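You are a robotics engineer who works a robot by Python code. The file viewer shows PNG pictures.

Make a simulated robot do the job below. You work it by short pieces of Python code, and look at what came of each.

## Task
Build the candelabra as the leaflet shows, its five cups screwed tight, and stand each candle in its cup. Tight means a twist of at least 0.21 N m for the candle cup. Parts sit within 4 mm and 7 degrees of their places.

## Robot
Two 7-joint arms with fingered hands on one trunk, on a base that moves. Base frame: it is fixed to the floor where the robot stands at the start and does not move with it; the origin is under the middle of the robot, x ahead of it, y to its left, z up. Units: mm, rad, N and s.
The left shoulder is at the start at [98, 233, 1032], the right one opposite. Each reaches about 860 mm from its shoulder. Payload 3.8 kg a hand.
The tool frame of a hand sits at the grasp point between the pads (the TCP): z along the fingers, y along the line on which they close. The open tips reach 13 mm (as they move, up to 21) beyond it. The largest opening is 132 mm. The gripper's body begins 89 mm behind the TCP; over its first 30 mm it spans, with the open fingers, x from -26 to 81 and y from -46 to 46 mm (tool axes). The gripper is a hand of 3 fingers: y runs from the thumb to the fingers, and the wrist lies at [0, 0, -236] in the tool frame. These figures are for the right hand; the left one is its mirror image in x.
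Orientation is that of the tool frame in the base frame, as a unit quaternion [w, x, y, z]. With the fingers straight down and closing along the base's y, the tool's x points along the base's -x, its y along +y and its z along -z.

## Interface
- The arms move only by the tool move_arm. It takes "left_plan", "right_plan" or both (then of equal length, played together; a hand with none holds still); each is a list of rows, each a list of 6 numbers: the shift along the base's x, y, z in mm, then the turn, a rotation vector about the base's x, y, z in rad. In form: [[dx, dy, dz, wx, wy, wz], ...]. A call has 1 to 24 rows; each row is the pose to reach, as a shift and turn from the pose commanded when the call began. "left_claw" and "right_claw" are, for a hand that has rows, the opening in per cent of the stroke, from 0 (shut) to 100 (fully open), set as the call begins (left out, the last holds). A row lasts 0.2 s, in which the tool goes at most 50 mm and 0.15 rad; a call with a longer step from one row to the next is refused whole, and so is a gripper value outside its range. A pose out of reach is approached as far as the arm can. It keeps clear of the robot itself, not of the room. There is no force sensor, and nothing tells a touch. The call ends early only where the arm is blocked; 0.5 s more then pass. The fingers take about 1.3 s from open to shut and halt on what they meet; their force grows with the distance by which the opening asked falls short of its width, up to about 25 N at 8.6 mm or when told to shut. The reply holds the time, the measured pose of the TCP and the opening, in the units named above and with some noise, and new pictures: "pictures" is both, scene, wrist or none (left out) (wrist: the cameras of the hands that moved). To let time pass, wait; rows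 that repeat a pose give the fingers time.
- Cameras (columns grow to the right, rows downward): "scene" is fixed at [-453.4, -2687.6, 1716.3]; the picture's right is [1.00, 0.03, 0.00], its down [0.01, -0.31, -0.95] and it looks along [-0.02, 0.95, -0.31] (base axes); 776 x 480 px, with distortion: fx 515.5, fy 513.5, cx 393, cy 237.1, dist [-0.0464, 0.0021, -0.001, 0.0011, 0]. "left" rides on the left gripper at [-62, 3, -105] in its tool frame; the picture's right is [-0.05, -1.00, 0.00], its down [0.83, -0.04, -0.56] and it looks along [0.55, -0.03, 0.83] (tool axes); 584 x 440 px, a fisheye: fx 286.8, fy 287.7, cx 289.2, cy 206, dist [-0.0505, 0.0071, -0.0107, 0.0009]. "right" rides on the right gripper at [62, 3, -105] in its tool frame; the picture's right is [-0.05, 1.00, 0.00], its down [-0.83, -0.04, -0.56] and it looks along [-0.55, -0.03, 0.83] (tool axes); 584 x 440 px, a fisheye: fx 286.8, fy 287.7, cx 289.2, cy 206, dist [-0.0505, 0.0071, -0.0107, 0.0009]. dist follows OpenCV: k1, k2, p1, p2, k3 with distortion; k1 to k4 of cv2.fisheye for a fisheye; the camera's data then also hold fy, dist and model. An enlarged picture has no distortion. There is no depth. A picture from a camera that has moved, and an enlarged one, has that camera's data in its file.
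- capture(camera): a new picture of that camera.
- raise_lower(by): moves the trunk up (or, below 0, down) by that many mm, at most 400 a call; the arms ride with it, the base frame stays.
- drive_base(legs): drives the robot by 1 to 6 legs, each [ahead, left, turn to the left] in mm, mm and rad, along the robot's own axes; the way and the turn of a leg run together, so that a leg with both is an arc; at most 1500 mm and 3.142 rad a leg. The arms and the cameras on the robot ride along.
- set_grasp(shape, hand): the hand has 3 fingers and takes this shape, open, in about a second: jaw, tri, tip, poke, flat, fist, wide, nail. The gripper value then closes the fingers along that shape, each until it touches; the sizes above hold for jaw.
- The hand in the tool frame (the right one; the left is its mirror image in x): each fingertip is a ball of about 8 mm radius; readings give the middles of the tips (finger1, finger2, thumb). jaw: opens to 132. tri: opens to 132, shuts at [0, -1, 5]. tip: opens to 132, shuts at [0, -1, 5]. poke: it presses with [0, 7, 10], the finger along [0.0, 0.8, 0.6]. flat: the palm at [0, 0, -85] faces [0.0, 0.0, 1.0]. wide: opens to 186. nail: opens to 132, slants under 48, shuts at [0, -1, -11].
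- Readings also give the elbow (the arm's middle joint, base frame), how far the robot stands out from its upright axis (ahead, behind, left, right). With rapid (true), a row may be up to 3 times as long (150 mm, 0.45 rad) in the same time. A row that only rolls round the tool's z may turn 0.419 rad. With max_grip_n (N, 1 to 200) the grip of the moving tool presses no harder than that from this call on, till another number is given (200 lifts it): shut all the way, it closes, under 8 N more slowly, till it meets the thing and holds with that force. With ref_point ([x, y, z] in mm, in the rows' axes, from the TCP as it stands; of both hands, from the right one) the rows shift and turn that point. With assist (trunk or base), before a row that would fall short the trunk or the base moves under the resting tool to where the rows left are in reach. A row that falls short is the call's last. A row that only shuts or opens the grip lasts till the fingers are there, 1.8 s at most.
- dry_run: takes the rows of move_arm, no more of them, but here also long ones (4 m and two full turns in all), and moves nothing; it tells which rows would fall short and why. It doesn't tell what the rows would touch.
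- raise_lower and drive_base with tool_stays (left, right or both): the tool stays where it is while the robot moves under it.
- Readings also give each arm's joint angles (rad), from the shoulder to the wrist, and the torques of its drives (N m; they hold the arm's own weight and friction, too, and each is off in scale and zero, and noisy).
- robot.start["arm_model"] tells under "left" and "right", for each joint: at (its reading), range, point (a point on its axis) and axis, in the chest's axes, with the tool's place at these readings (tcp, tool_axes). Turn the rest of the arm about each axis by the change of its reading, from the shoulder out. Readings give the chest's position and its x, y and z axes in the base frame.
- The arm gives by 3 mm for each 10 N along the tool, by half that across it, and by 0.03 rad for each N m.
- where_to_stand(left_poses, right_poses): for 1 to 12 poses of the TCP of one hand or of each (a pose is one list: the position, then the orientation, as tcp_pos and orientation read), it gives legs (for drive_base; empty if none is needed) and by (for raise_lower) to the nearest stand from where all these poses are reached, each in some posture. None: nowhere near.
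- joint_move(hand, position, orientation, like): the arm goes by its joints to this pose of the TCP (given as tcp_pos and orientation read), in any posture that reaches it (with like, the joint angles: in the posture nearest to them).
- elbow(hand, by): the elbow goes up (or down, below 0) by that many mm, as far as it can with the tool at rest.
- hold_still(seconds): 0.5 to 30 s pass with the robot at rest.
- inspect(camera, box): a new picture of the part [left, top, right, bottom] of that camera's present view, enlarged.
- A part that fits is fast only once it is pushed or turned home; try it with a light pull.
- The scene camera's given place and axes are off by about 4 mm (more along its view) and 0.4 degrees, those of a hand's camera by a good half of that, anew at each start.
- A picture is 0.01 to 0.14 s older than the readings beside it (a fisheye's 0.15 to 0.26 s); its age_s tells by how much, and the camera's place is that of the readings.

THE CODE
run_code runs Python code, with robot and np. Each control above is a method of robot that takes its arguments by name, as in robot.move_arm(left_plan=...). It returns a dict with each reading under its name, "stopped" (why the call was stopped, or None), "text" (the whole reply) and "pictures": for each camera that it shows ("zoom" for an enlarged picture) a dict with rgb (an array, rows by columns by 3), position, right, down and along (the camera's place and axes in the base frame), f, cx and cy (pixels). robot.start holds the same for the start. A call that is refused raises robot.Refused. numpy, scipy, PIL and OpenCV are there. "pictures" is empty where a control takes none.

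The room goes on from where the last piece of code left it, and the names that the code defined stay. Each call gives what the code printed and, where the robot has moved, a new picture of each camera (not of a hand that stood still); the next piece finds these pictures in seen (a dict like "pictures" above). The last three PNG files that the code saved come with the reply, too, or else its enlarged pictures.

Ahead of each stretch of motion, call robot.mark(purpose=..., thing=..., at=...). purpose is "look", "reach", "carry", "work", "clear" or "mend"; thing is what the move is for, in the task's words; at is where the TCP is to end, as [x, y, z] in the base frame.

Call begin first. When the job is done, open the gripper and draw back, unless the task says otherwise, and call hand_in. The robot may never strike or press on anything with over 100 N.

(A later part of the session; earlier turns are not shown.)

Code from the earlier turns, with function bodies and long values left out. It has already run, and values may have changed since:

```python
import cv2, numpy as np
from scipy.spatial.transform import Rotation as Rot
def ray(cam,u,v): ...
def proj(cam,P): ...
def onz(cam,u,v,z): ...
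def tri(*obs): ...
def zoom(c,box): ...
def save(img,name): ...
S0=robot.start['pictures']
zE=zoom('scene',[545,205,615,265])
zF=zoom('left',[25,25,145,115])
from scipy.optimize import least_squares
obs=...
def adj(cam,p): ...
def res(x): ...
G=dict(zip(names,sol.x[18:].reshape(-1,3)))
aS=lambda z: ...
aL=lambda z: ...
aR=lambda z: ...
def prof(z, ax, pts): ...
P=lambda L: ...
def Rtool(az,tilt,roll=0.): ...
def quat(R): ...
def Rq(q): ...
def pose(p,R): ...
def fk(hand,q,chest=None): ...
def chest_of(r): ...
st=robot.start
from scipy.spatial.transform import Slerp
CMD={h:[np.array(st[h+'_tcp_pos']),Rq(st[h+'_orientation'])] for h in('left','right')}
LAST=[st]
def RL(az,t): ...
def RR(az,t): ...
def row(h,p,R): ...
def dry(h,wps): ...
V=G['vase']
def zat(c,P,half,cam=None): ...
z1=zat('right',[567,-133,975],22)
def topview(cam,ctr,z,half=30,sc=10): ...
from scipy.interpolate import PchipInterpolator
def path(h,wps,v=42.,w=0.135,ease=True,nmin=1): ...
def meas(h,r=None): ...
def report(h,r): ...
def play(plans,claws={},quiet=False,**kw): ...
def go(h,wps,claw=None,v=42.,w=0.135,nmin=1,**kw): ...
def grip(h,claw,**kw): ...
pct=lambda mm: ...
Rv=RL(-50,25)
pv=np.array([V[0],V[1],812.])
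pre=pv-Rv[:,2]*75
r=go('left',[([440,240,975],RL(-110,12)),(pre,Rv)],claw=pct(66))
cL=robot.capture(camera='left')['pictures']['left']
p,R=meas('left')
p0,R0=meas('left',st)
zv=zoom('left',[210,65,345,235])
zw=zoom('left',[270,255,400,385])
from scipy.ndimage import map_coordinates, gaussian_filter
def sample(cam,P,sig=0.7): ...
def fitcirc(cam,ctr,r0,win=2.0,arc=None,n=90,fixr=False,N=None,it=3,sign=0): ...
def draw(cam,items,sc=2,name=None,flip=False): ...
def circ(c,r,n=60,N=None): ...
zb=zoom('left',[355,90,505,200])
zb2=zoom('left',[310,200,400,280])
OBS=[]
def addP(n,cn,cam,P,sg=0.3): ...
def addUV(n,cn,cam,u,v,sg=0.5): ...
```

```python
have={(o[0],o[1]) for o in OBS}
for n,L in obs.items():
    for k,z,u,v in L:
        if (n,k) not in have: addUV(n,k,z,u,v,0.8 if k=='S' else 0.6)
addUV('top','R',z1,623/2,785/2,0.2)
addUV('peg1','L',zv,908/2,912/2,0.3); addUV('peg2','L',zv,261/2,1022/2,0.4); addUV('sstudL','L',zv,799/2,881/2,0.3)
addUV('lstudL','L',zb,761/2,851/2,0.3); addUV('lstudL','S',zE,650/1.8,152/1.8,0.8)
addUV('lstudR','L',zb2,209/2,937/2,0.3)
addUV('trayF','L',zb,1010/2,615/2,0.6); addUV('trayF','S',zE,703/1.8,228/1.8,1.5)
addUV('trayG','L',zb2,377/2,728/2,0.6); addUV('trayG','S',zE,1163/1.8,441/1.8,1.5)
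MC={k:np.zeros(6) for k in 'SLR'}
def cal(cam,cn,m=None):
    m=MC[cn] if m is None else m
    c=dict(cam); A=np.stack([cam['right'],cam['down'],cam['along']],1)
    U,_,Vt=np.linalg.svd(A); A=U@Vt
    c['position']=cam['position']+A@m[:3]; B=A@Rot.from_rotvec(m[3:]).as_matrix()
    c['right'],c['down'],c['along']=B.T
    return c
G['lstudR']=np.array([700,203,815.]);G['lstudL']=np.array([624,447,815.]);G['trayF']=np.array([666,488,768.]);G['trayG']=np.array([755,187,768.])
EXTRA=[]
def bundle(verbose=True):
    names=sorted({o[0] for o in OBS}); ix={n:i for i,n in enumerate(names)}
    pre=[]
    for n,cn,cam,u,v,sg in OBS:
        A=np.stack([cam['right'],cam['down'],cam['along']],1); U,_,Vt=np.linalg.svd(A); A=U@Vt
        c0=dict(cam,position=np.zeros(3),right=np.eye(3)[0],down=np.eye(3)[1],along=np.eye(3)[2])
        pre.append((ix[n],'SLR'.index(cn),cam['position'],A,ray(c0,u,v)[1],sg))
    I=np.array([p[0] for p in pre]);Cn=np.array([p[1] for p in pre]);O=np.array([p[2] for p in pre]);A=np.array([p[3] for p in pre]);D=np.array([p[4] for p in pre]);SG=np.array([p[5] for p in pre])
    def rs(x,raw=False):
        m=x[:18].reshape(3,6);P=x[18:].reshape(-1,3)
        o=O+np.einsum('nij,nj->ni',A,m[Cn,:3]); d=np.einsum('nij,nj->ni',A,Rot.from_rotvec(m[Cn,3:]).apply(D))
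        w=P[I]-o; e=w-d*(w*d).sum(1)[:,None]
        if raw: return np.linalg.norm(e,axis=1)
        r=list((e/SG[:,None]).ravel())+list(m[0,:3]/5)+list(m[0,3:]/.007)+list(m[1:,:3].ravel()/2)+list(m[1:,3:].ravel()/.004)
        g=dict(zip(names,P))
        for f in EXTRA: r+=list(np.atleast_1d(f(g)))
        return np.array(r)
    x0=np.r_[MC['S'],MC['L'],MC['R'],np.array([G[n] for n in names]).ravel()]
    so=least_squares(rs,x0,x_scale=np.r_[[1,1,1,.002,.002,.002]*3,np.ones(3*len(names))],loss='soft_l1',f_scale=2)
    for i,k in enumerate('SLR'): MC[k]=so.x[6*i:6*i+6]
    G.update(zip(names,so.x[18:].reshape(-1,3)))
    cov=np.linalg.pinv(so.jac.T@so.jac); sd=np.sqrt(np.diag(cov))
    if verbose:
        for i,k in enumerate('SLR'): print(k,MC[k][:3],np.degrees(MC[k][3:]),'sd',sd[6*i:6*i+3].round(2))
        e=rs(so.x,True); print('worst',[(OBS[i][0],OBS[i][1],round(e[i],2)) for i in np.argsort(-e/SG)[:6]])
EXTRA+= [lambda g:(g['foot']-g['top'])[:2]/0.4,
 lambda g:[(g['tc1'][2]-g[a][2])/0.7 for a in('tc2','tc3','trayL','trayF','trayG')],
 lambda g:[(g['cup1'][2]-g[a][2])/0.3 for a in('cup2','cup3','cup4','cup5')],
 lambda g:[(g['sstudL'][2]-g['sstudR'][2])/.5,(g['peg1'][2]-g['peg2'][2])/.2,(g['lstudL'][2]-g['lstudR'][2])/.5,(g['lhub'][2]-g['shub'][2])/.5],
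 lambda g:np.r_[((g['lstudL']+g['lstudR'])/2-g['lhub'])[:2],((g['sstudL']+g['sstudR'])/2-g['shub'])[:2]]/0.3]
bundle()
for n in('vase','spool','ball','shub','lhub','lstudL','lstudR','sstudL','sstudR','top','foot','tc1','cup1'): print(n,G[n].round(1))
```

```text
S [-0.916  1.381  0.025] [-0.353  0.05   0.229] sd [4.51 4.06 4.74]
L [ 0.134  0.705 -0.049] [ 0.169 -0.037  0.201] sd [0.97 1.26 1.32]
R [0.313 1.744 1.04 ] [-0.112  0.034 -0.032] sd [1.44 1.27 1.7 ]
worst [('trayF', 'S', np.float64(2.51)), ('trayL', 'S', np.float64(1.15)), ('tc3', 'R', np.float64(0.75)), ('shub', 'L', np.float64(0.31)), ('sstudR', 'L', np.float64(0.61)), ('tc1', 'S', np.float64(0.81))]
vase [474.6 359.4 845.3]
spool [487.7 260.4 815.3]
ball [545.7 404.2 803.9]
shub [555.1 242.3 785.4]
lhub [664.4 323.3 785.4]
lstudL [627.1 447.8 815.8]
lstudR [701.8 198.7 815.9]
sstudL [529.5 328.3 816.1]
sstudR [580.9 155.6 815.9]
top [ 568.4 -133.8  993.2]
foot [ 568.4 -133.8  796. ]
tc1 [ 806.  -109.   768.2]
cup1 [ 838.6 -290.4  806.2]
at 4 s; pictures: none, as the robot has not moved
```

```python
def bias(h): # measured minus commanded position at the last stop
    return meas(h)[0]-CMD[h][0]
V=G['vase']
tgt=np.array([V[0],V[1],811.])-Rv@np.array([0,0.7,5])
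b=bias('left')
robot.mark(purpose='reach',thing='vase-shaped stem piece',at=tgt.tolist())
r=go('left',[(tgt-b,Rv)],v=30)
print('target',tgt)
```

```text
left t 5.5 stopped None tcp [469.3 361.9 816. ] err [-1.6  1.6  1.7] rot err deg [-0.01  0.06  0.43] w 65.9
   tips [[-12.1, 41.0, 5.3], [12.3, 41.2, 5.0], [-0.4, -41.9, 4.8]] q [1.738, 1.993, -1.393, 2.065, -1.171, 0.878, 1.079] tau [5.37, 6.08, 5.15, 2.24, 0.25, -0.77, -0.3]
target [473.742 361.471 815.532]
at 6 s; pictures: scene, left
```

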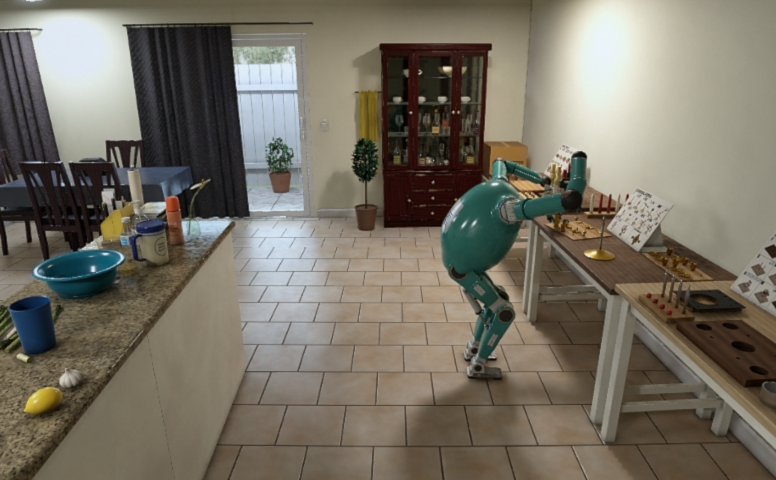

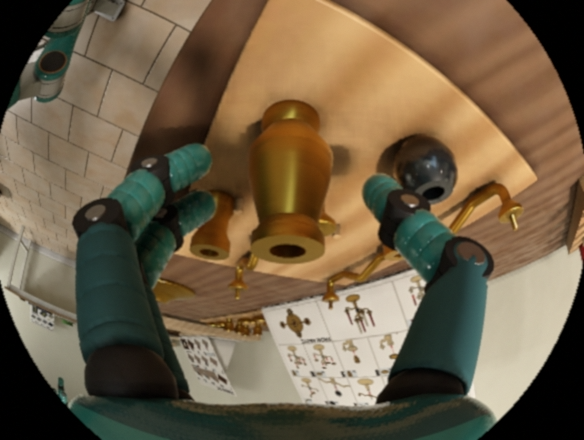

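```python
def capt(c):
    return robot.capture(camera=c)['pictures'][c]
def zc(c,P,rad,cam=None):
    """enlarged picture around a 3D point, rad mm to each side"""
    cam=cam or capt(c); k={'left':'L','right':'R','scene':'S'}[c]; cc=cal(cam,k)
    P=np.array(P,float); d=P-cc['position']; d/=np.linalg.norm(d)
    e1=np.cross(d,cc['down']);e1/=np.linalg.norm(e1);e2=np.cross(d,e1)
    uv=proj(cc,[P+rad*e1,P-rad*e1,P+rad*e2,P-rad*e2]); H,W=cam['rgb'].shape[:2]
    lo=np.floor(uv.min(0));hi=np.ceil(uv.max(0))
    return zoom(c,[max(lo[0],0),max(lo[1],0),min(hi[0],W),min(hi[1],H)])
cL=capt('left')
z=zc('left',G['vase'],20,cL)
cc,rr,e,_=fitcirc(z,G['vase'],7.2,2.5); print(cc,rr,e); addP('vase','L',z,cc,0.15)
z=zc('left',G['ball'],20,cL)
cc,rr,e,_=fitcirc(z,G['ball'],7.2,2.5); print(cc,rr,e); addP('ball','L',z,cc,0.15)
z=zc('left',G['spool'],20,cL)
cc,rr,e,_=fitcirc(z,G['spool'],7.2,3.5); print(cc,rr,e); addP('spool','L',z,cc,0.15)
bundle(); print(G['vase'],G['ball'],G['spool'])
p,R=meas('left'); print('cam in tool',R.T@(cL['position']-p))
```

```text
[472.912 359.162 845.339] 5.5686039417850495 0.5035898316187315
[543.893 405.878 803.861] 6.711528069094078 0.29191126022905634
[488.889 260.227 815.34 ] 5.9339113425171295 0.6480727698299518
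S [-0.729  1.198 -0.213] [-0.355  0.047  0.24 ] sd [4.49 4.01 4.64]
L [0.148 1.026 0.145] [ 0.255 -0.031  0.199] sd [0.83 1.28 1.29]
R [0.234 1.847 1.184] [-0.102  0.036 -0.033] sd [1.34 1.26 1.69]
worst [('ball', 'L', np.float64(1.03)), ('vase', 'L', np.float64(0.95)), ('vase', 'L', np.float64(0.41)), ('vase', 'L', np.float64(0.73)), ('spool', 'L', np.float64(0.65)), ('spool', 'L', np.float64(0.32))]
[474.019 358.587 845.465] [545.974 405.043 803.41 ] [488.327 260.649 815.373]
cam in tool [ -62.082    1.034 -103.594]
at 6 s; pictures: 049_zoom.png, 050_zoom.png, 051_zoom.png
```

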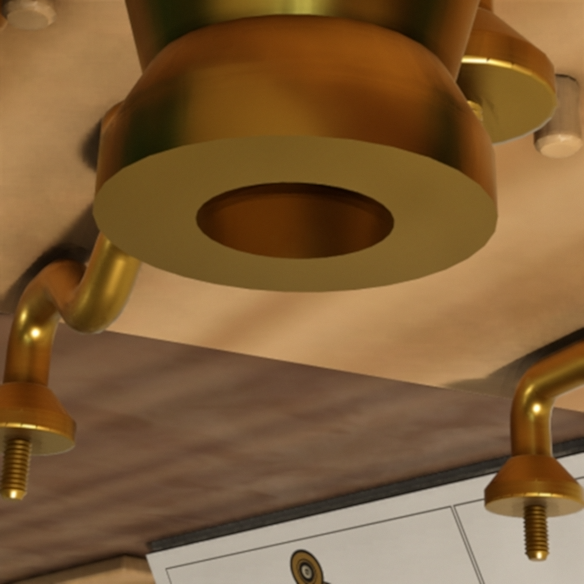

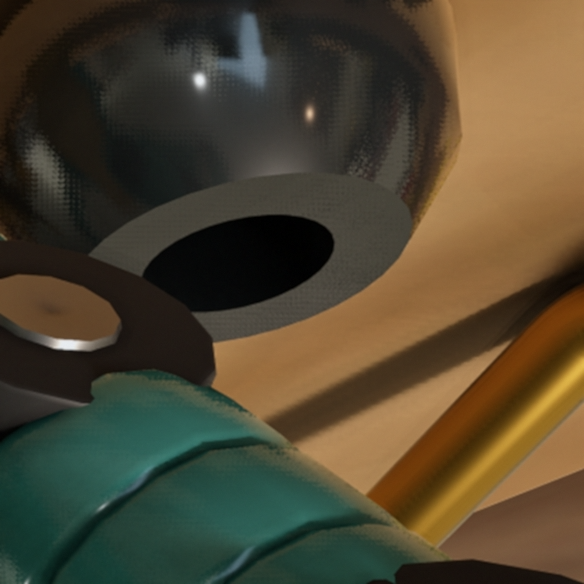

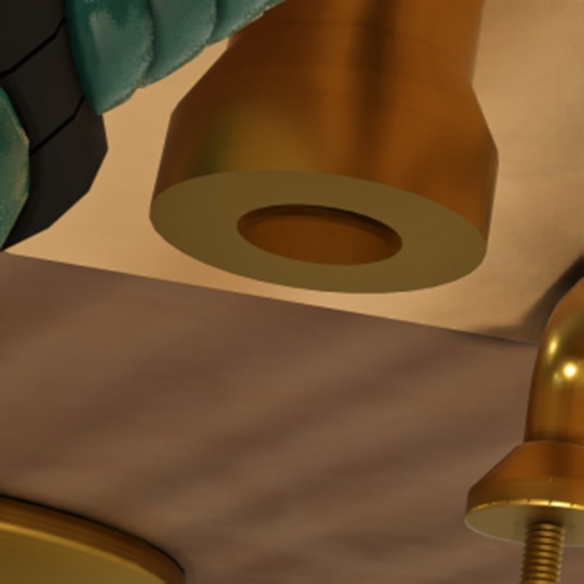

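```python
del OBS[-3:]
bundle(False)
r=robot.capture(camera='left'); print(r.keys()); c2=r['pictures']['left']; print(cL['position'],c2['position'],cL['along'],c2['along'])
def camR(c):
    A=np.stack([c['right'],c['down'],c['along']],1);U,_,Vt=np.linalg.svd(A);return U@Vt
MT={}
for h in('left','right'):
    p0,R0=meas(h,st); MT[h]=(R0.T@(S0[h]['position']-p0),R0.T@camR(S0[h])); print(MT[h])
def tool(h,c=None):
    c=c or capt(h); R=camR(c)@MT[h][1].T; return c['position']-R@MT[h][0],R
p,R=tool('left',c2); print(p,p-CMD['left'][0],np.degrees(Rot.from_matrix(R@CMD['left'][1].T).as_rotvec()))
z=zc('left',G['vase'],20,c2)
draw(cal(z,'L'),[(circ(G['vase'],7.2),(255,0,0)),(circ(G['vase'],15),(0,255,0))],name='a.png')
```

```text
dict_keys(['stopped', 'text', 'taken', 'pictures'])
[403.7 437.4 883.7] [403.7 437.4 883.7] [ 0.575 -0.632 -0.52 ] [ 0.575 -0.632 -0.52 ]
(array([ -61.693,    3.623, -105.7  ]), array([[-0.054,  0.831,  0.554],
       [-0.999, -0.045, -0.031],
       [-0.001, -0.555,  0.832]]))
(array([  62.2  ,    3.092, -104.206]), array([[-0.051, -0.83 , -0.555],
       [ 0.999, -0.044, -0.027],
       [-0.002, -0.556,  0.831]]))
[471.451 362.975 813.97 ] [ 0.557  2.7   -0.335] [0.005 0.    0.247]
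at 6 s; pictures: a.png
```

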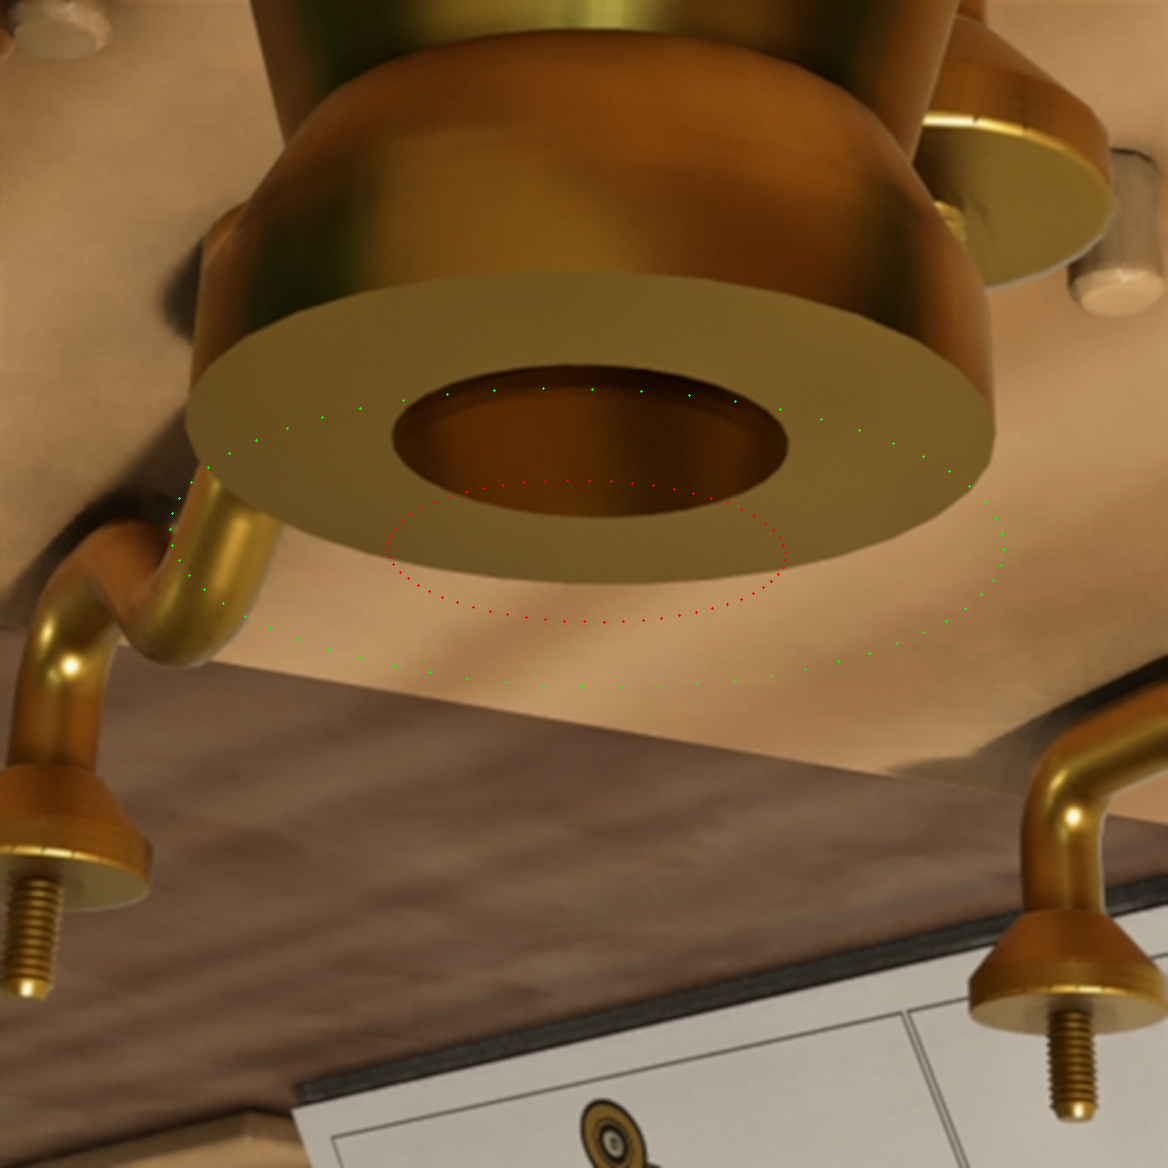

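```python
import time
print(seen['left']['position'],seen['left']['age_s']) if 'left' in seen else None
time.sleep(0.6)
c2=capt('left'); p,R=tool('left',c2); print(p,p-CMD['left'][0],c2['age_s'])
z=zc('left',G['vase'],20,c2)
draw(cal(z,'L'),[(circ(G['vase'],7.2),(255,0,0)),(circ(G['vase'],15),(0,255,0))],name='a.png')
```

```text
[403.7 437.4 883.7] 0.209
[471.451 362.975 813.97 ] [ 0.557  2.7   -0.335] 0.209
at 6 s; pictures: a.png
```

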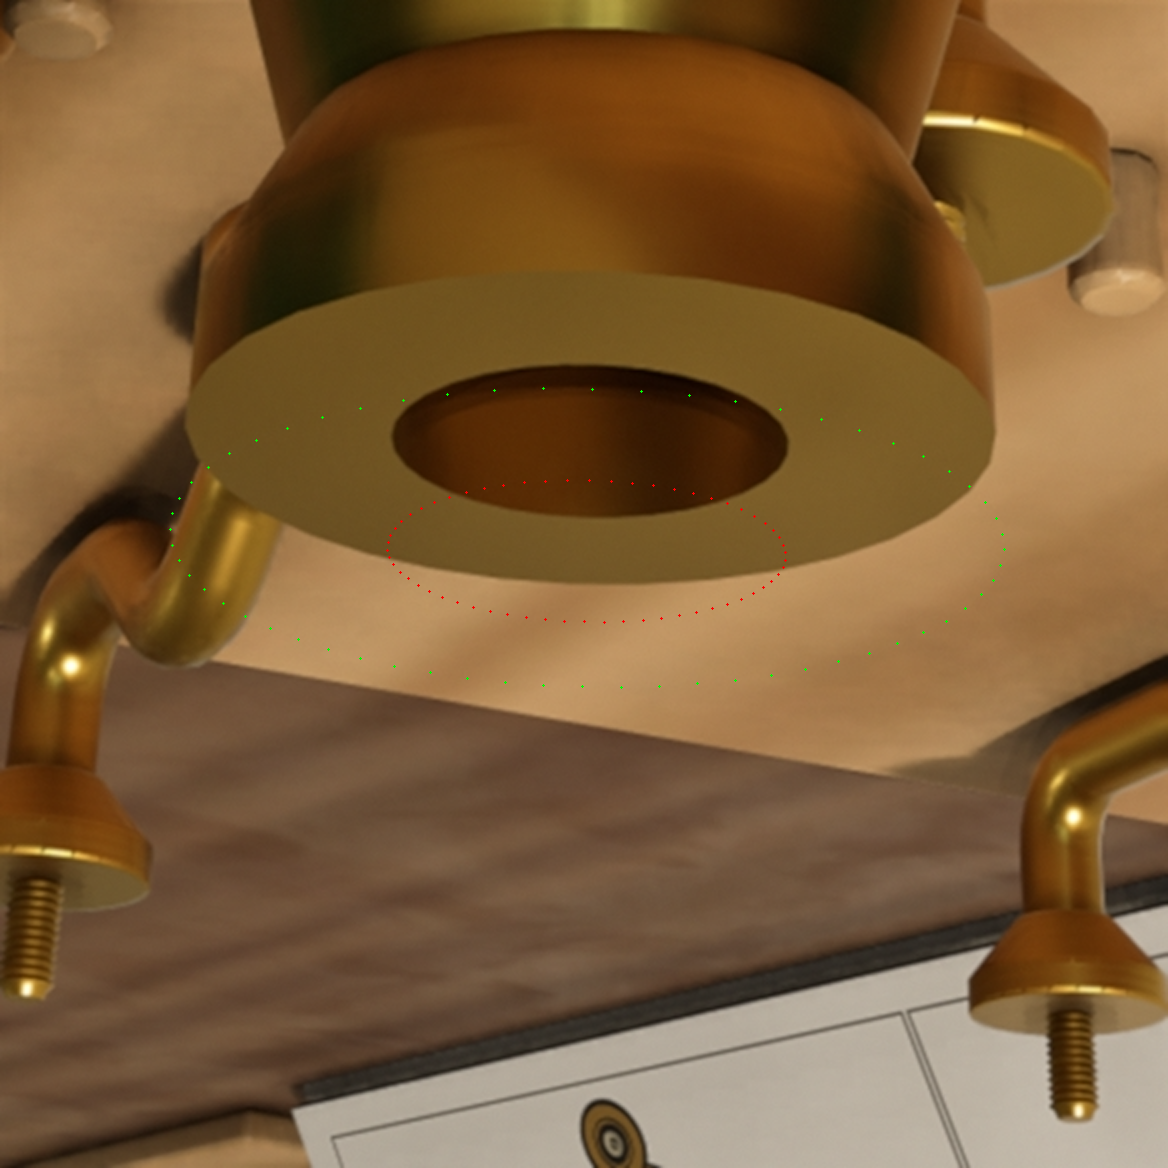

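```python
r=robot.hold_still(seconds=0.5); LAST[0]=r; report('left',r)
c2=capt('left'); p,R=tool('left',c2); print(p,p-CMD['left'][0],c2['age_s'])
z=zc('left',G['vase'],20,c2)
draw(cal(z,'L'),[(circ(G['vase'],7.2),(255,0,0)),(circ(G['vase'],15),(0,255,0))],name='a.png')
```

```text
left t 6.0 stopped None tcp [469.3 361.8 815.9] err [-1.6  1.5  1.6] rot err deg [0.01 0.05 0.33] w 65.9
   tips [[-12.1, 41.0, 5.3], [12.3, 41.2, 5.0], [-0.4, -41.9, 4.8]] q [1.737, 1.993, -1.393, 2.065, -1.173, 0.878, 1.08] tau [5.26, 6.02, 5.31, 1.96, 0.32, -0.63, -0.35]
[471.502 362.838 813.952] [ 0.608  2.563 -0.353] 0.186
at 6 s; pictures: scene, a.png
```

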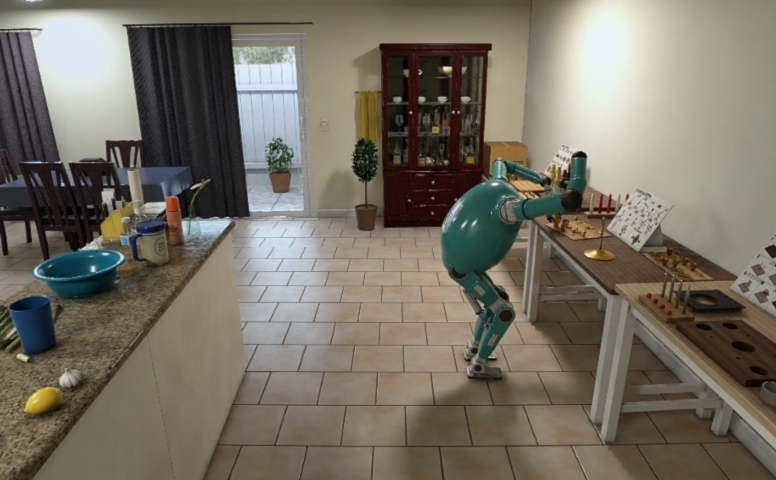

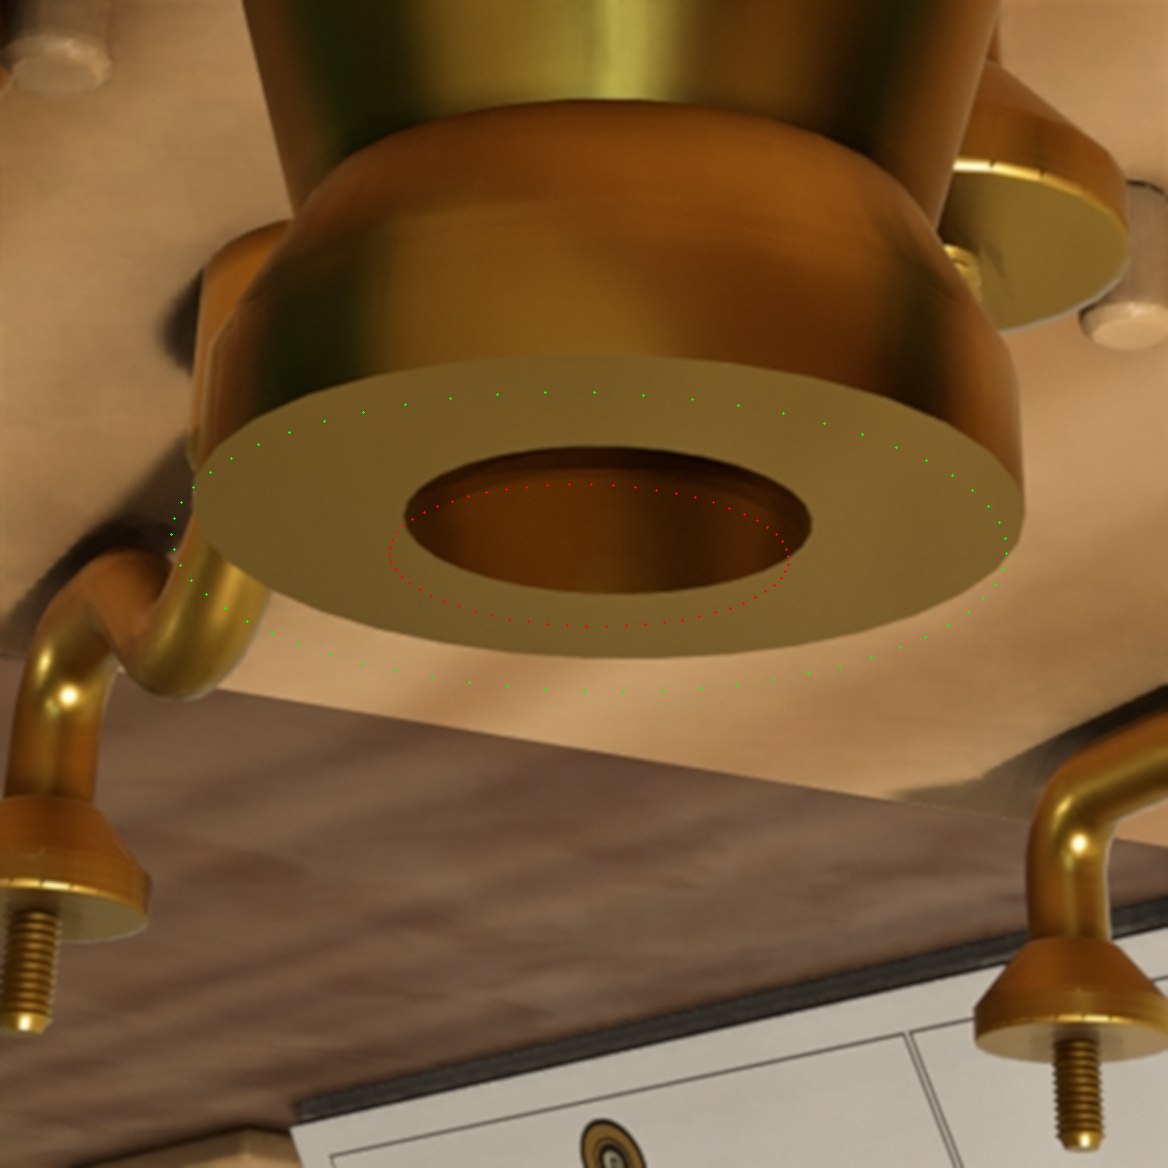

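```python
MT['left']=(np.array([-61.8,2.9,-105.0]),MT['left'][1]); MT['right']=(np.array([61.8,2.9,-105.0]),MT['right'][1])
VS={tuple(zv['position']):3.0}
def bundle(verbose=True):
    names=sorted({o[0] for o in OBS}); ix={n:i for i,n in enumerate(names)}
    views=sorted({tuple(o[2]['position']) for o in OBS if o[1]!='S'}); vx={v:i for i,v in enumerate(views)}; nv=len(views)
    vs=np.array([VS.get(v,0.25) for v in views])
    pre=[]
    for n,cn,cam,u,v,sg in OBS:
        c0=dict(cam,position=np.zeros(3),right=np.eye(3)[0],down=np.eye(3)[1],along=np.eye(3)[2])
        pre.append((ix[n],'SLR'.index(cn),cam['position'],camR(cam),ray(c0,u,v)[1],sg,vx.get(tuple(cam['position']),nv)))
    I,Cn,O,A,D,SG,VI=[np.array([p[k] for p in pre]) for k in range(7)]
    def rs(x,raw=False):
        m=x[:18].reshape(3,6);vo=np.vstack([x[18:18+6*nv].reshape(-1,6),np.zeros(6)]);P=x[18+6*nv:].reshape(-1,3)
        o=O+vo[VI,:3]+np.einsum('nij,nj->ni',A,m[Cn,:3]); d=np.einsum('nij,nj->ni',A,Rot.from_rotvec(m[Cn,3:]+vo[VI,3:]).apply(D))
        w=P[I]-o; e=w-d*(w*d).sum(1)[:,None]
        if raw: return np.linalg.norm(e,axis=1)
        r=list((e/SG[:,None]).ravel())+list(m[0,:3]/5)+list(m[0,3:]/.007)+list(m[1:,:3].ravel()/2)+list(m[1:,3:].ravel()/.004)+list((vo[:-1,:3]/vs[:,None]).ravel())+list((vo[:-1,3:]/(vs[:,None]*0.0015)).ravel())
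        g=dict(zip(names,P))
        for f in EXTRA: r+=list(np.atleast_1d(f(g)))
        return np.array(r)
    x0=np.r_[MC['S'],MC['L'],MC['R'],np.zeros(6*nv),np.array([G[n] for n in names]).ravel()]
    so=least_squares(rs,x0,x_scale=np.r_[[1,1,1,.002,.002,.002]*(3+nv),np.ones(3*len(names))],loss='soft_l1',f_scale=2)
    for i,k in enumerate('SLR'): MC[k]=so.x[6*i:6*i+6]
    G.update(zip(names,so.x[18+6*nv:].reshape(-1,3)))
    cov=np.linalg.pinv(so.jac.T@so.jac); sd=np.sqrt(np.diag(cov))
    if verbose:
        for i,k in enumerate('SLR'): print(k,MC[k][:3],np.degrees(MC[k][3:]),'sd',sd[6*i:6*i+3].round(2))
        e=rs(so.x,True); print('worst',[(OBS[i][0],OBS[i][1],round(float(e[i]),2)) for i in np.argsort(-e/SG)[:6]])
        print('view offs',np.linalg.norm(so.x[18:18+6*nv].reshape(-1,6)[:,:3],axis=1).round(2))
cc,rr,e,_=fitcirc(z,onz(z,608/2,519/2,845),7.3,1.5); print(cc,rr,e); addP('vase','L',z,cc,0.1)
addUV('sstudR','L',z,24/2,1026/2,0.25); addUV('lstudR','L',z,1081/2,1143/2,0.3); addUV('peg1','L',z,1126/2,327/2,0.25)
za=zc('left',G['ball'],20,c2); zs=zc('left',G['spool'],20,c2); zt=zc('left',G['lstudL'],20,c2)
save(np.hstack([za['rgb'],zs['rgb'],zt['rgb']]),'a.png')
```

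```text
[472.532 362.55  845.   ] 7.089696039860645 0.026028322442854357
at 6 s; pictures: a.png
```

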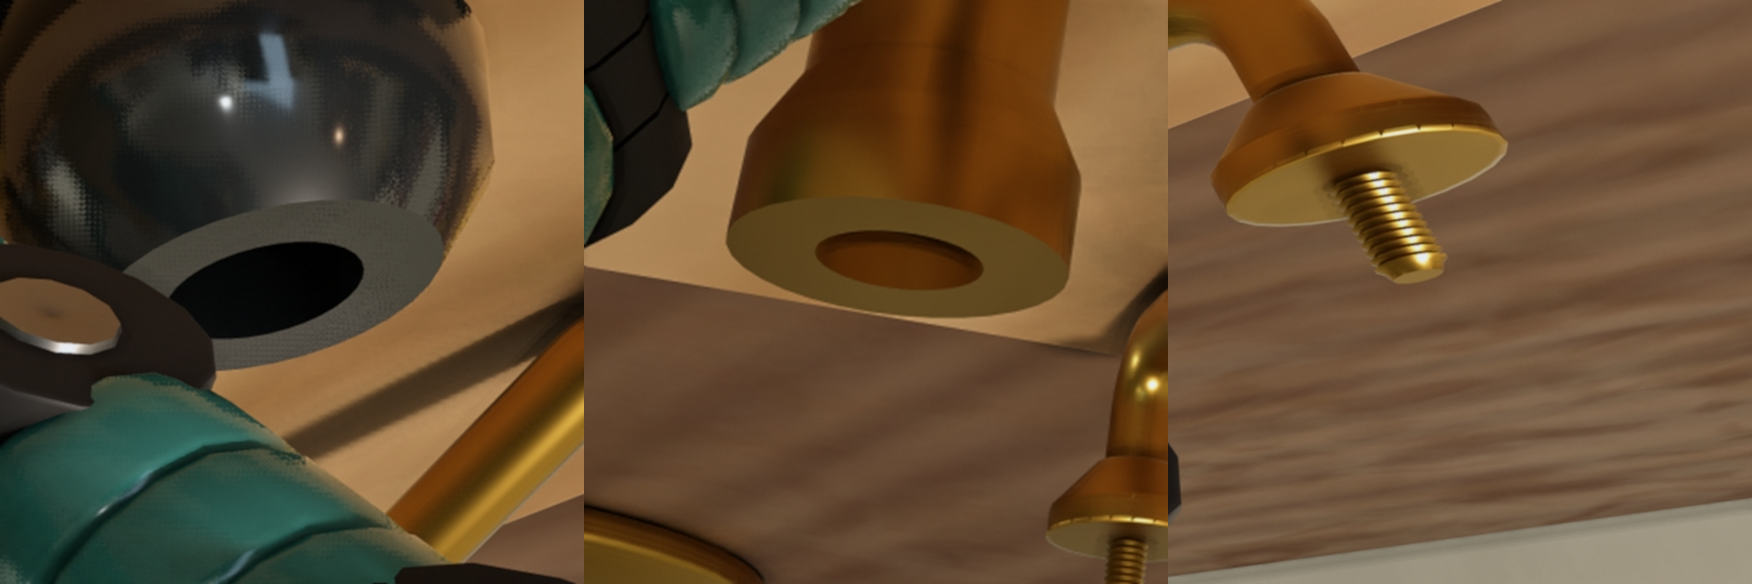

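```python
cc,rr,e,_=fitcirc(za,onz(za,265,290,803.5),7.3,1.5); print(cc,rr,e); addP('ball','L',za,cc,0.15)
cc,rr,e,_=fitcirc(zs,onz(zs,899-584,260,815),7.3,1.5); print(cc,rr,e); addP('spool','L',zs,cc,0.15)
addUV('lstudL','L',zt,1416-1168,273,0.25)
bundle()
for n in('vase','spool','ball','shub','lhub','lstudL','lstudR','sstudL','sstudR','top','foot','tc1','cup1'): print(n,G[n].round(1))
V=G['vase']; tgt=np.array([V[0],V[1],810.])-Rv@np.array([0,0.7,5]); p,R=tool('left',c2); print(tgt,p,R.T@(tgt-p), p-CMD['left'][0])
```

```text
[544.095 404.812 803.5  ] 7.15340924838984 0.03784408051266386
[486.635 263.79  815.   ] 7.181850204979077 0.026005995944668125
S [-0.935  1.92  -1.212] [-0.361  0.041  0.197] sd [4.51 4.07 4.75]
L [ 0.099  0.371 -0.608] [ 0.06  -0.016  0.186] sd [0.94 1.25 1.3 ]
R [0.172 1.601 1.111] [-0.123  0.022 -0.04 ] sd [1.4  1.29 1.7 ]
worst [('sstudR', 'L', 1.02), ('peg1', 'L', 0.35), ('peg1', 'L', 0.4), ('tc3', 'R', 0.74), ('trayF', 'S', 1.83), ('trayL', 'S', 0.88)]
view offs [0.03 1.72 0.1  0.08]
vase [474.4 360.5 844.4]
spool [487.6 261.2 814.3]
ball [545.7 404.7 803.4]
shub [555.1 242.7 784.8]
lhub [664.2 323.3 785. ]
lstudL [627.1 448.  815.8]
lstudR [701.4 198.4 815.8]
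sstudL [529.4 328.9 815.6]
sstudR [581.3 156.1 815.4]
top [ 568.4 -134.   993.1]
foot [ 568.4 -133.9  795.8]
tc1 [ 806.  -109.2  768.1]
cup1 [ 838.6 -290.6  806.2]
[473.608 362.558 814.532] [470.821 362.521 814.631] [ 1.565 -2.151  0.841] [-0.073  2.246  0.326]
at 6 s; pictures: none, as the robot has not moved
```

```python
r=go('left',[(CMD['left'][0]+np.array([2.8,0,0]),Rv)],claw=pct(50))
r=grip('left',0,max_grip_n=10)
def settle(h=None,t=0.5):
    r=robot.hold_still(seconds=t); LAST[0]=r
    if h:
        c=capt(h); p,R=tool(h,c)
        print(h,'true',p.round(2),'err',(p-CMD[h][0]).round(2),'rot',np.degrees(Rot.from_matrix(R@CMD[h][1].T).as_rotvec()).round(2),'w',r[h+'_width'],r[h+'_fingertips'],'tau',r[h+'_joint torques'])
        return c,p,R
c,p,R=settle('left')
z=zc('left',[V[0],V[1],815],50,c)
draw(cal(z,'L'),[(circ(G['vase'],7.15),(255,0,0)),(circ(G['vase'],14.6),(0,255,0)),(circ(G['vase']-[0,0,76.3],15.5),(0,255,0))],name='a.png')
```

```text
left t 6.7 stopped None tcp [474.7 362.8 817.4] err [1.  2.5 3.1] rot err deg [0.1  0.03 0.5 ] w 52.9
   tips [[-11.3, 34.6, 5.4], [12.3, 35.4, 4.9], [-0.4, -35.8, 4.9]] q [1.737, 1.983, -1.389, 2.051, -1.173, 0.883, 1.079] tau [5.28, 6.36, 5.01, 2.15, 0.37, -0.74, -0.38]
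left t 8.4 stopped None tcp [474.3 362.6 817.4] err [0.6 2.3 3.1] rot err deg [0.01 0.05 0.33] w 28.4
   tips [[-12.8, 24.3, 5.6], [11.8, 21.6, 4.8], [0.0, -22.4, 4.0]] q [1.737, 1.983, -1.389, 2.053, -1.173, 0.881, 1.079] tau [5.78, 5.45, 5.24, 1.53, 0.27, -0.66, -0.35]
left true [473.95 362.13 816.17] err [0.26 1.86 1.87] rot [0.14 0.09 0.09] w 28.4 [[-12.8, 24.3, 5.6], [11.8, 21.6, 4.8], [0.0, -22.4, 4.0]] tau [5.73, 5.84, 4.93, 1.81, 0.22, -0.73, -0.32]
at 9 s; pictures: scene, left, a.png
```

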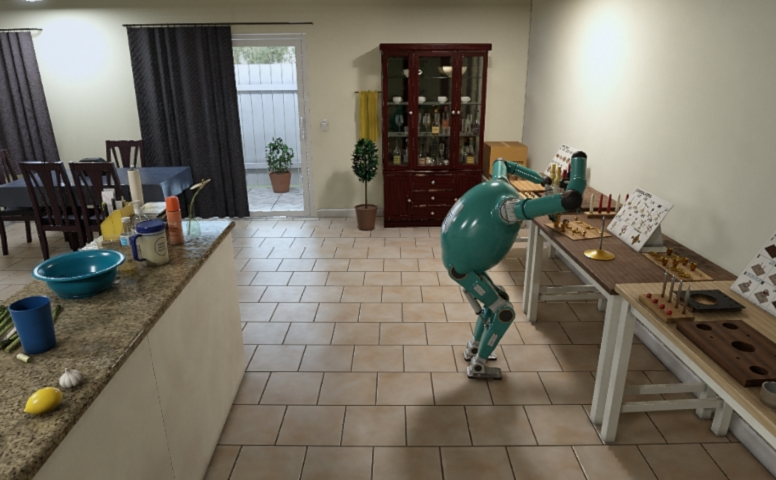

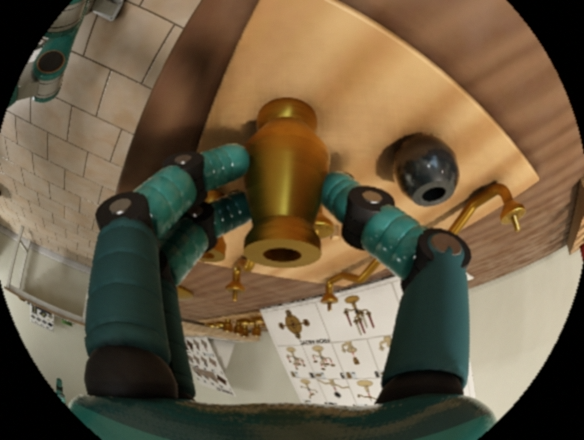

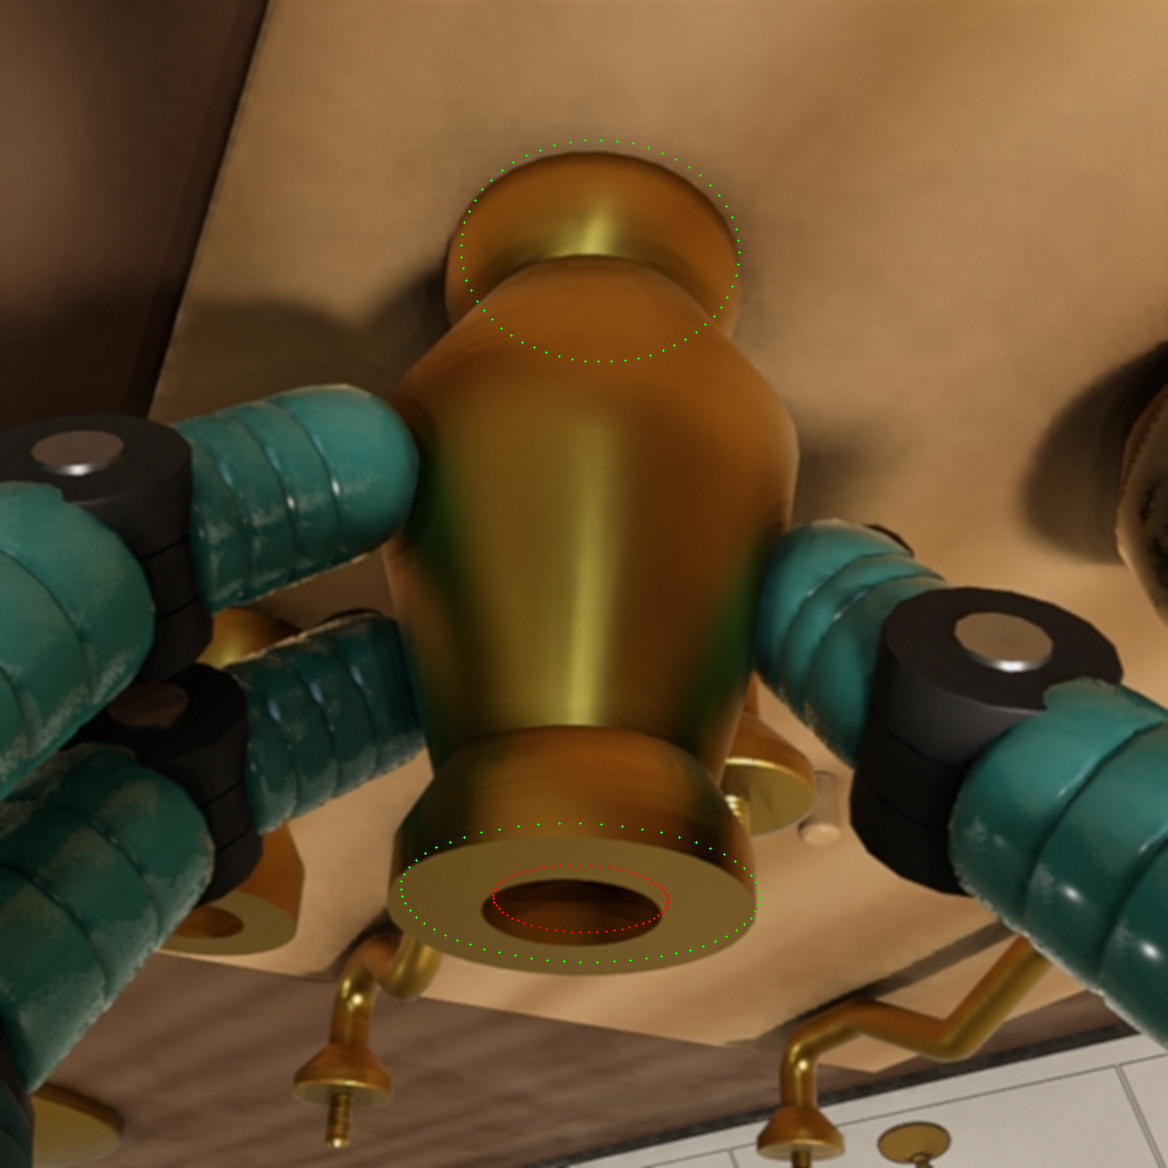

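```python
cz=cal(z,'L')
for n,uv in[('peg1',(821,829)),('sstudR',(338,1143))]:
    pp=(proj(cz,G[n])[0]+.5)*2-.5; print(n,pp,uv,(pp-uv)/2/cz['f']*np.linalg.norm(G[n]-cz['position']))
za2=zc('left',G['ball'],20,c); zt2=zc('left',G['lstudL'],20,c)
cc,rr,e,_=fitcirc(za2,G['ball'],7.2,3); print(cc,rr,e)
a=draw(cal(za2,'L'),[(circ(G['ball'],7.15),(255,0,0))],sc=1); b=draw(cal(zt2,'L'),[(circ(G['lstudL'],1.9),(255,0,0))],sc=1)
save(np.hstack([a,b]),'a.png')
for rr_ in (r,):
    T,R_,_,_=fk('left',LAST[0]['left_joint angles'],chest_of(LAST[0])); print(T)
```

```text
peg1 [825.547 829.193] (821, 829) [0.857 0.036]
sstudR [ 342.17  1141.819] (338, 1143) [ 1.06 -0.3 ]
[546.126 403.448 803.387] 7.298201726973403 0.04424785178171975
[473.998 362.25  816.828]
at 9 s; pictures: a.png
```

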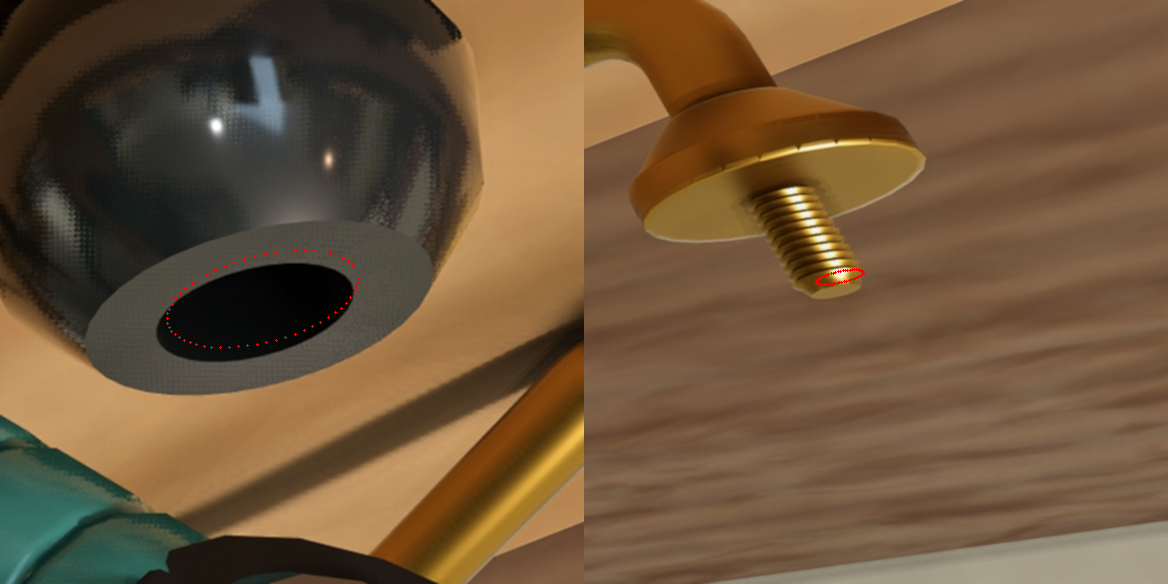

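```python
p0=CMD['left'][0].copy()
T=G['top']
hov=np.array([T[0]-0.45,T[1]+1.6,1049.])-np.array([0.2,1.9,1.0])
robot.mark(purpose='carry',thing='vase-shaped stem piece',at=[568,-132,844])
r=go('left',[(p0+[0,0,35],Rv),([495,270,960],Rv),([550,-50,1062],Rv),(hov,Rv)])
c,p,R=settle('left')
zl1=zc('left',[T[0],T[1],1025],60,c)
zr1=zc('right',[T[0],T[1],1020],55)
zs1=zc('scene',[T[0],T[1],1020],90)
save(cv2.resize(zl1['rgb'][::-1,::-1],None,fx=2,fy=2,interpolation=cv2.INTER_CUBIC),'a.png')
save(cv2.resize(zr1['rgb'][::-1,::-1],None,fx=2,fy=2,interpolation=cv2.INTER_CUBIC),'b.png')
save(cv2.resize(zs1['rgb'],None,fx=1.5,fy=1.5,interpolation=cv2.INTER_CUBIC),'c.png')
```

```text
left t 12.6 stopped None tcp [ 567.9 -132.2 1053.3] err [0.1 2.1 5.3] rot err deg [0.23 0.19 0.23] w 20.2
   tips [[-11.7, 18.9, 5.1], [12.5, 15.5, 5.0], [-0.6, -16.8, 2.8]] q [2.506, 0.546, -1.239, 1.176, -1.393, 1.461, 1.946] tau [17.34, 5.9, 5.7, 1.75, 0.0, -1.15, -0.26]
left true [ 567.65 -130.92 1051.99] err [-0.13  3.37  3.99] rot [ 0.14 -0.02  0.21] w 20.2 [[-11.7, 18.9, 5.1], [12.5, 15.5, 5.0], [-0.6, -16.8, 2.8]] tau [17.45, 5.85, 5.86, 1.48, 0.11, -1.13, -0.31]
at 13 s; pictures: scene, left, a.png, b.png, c.png
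```

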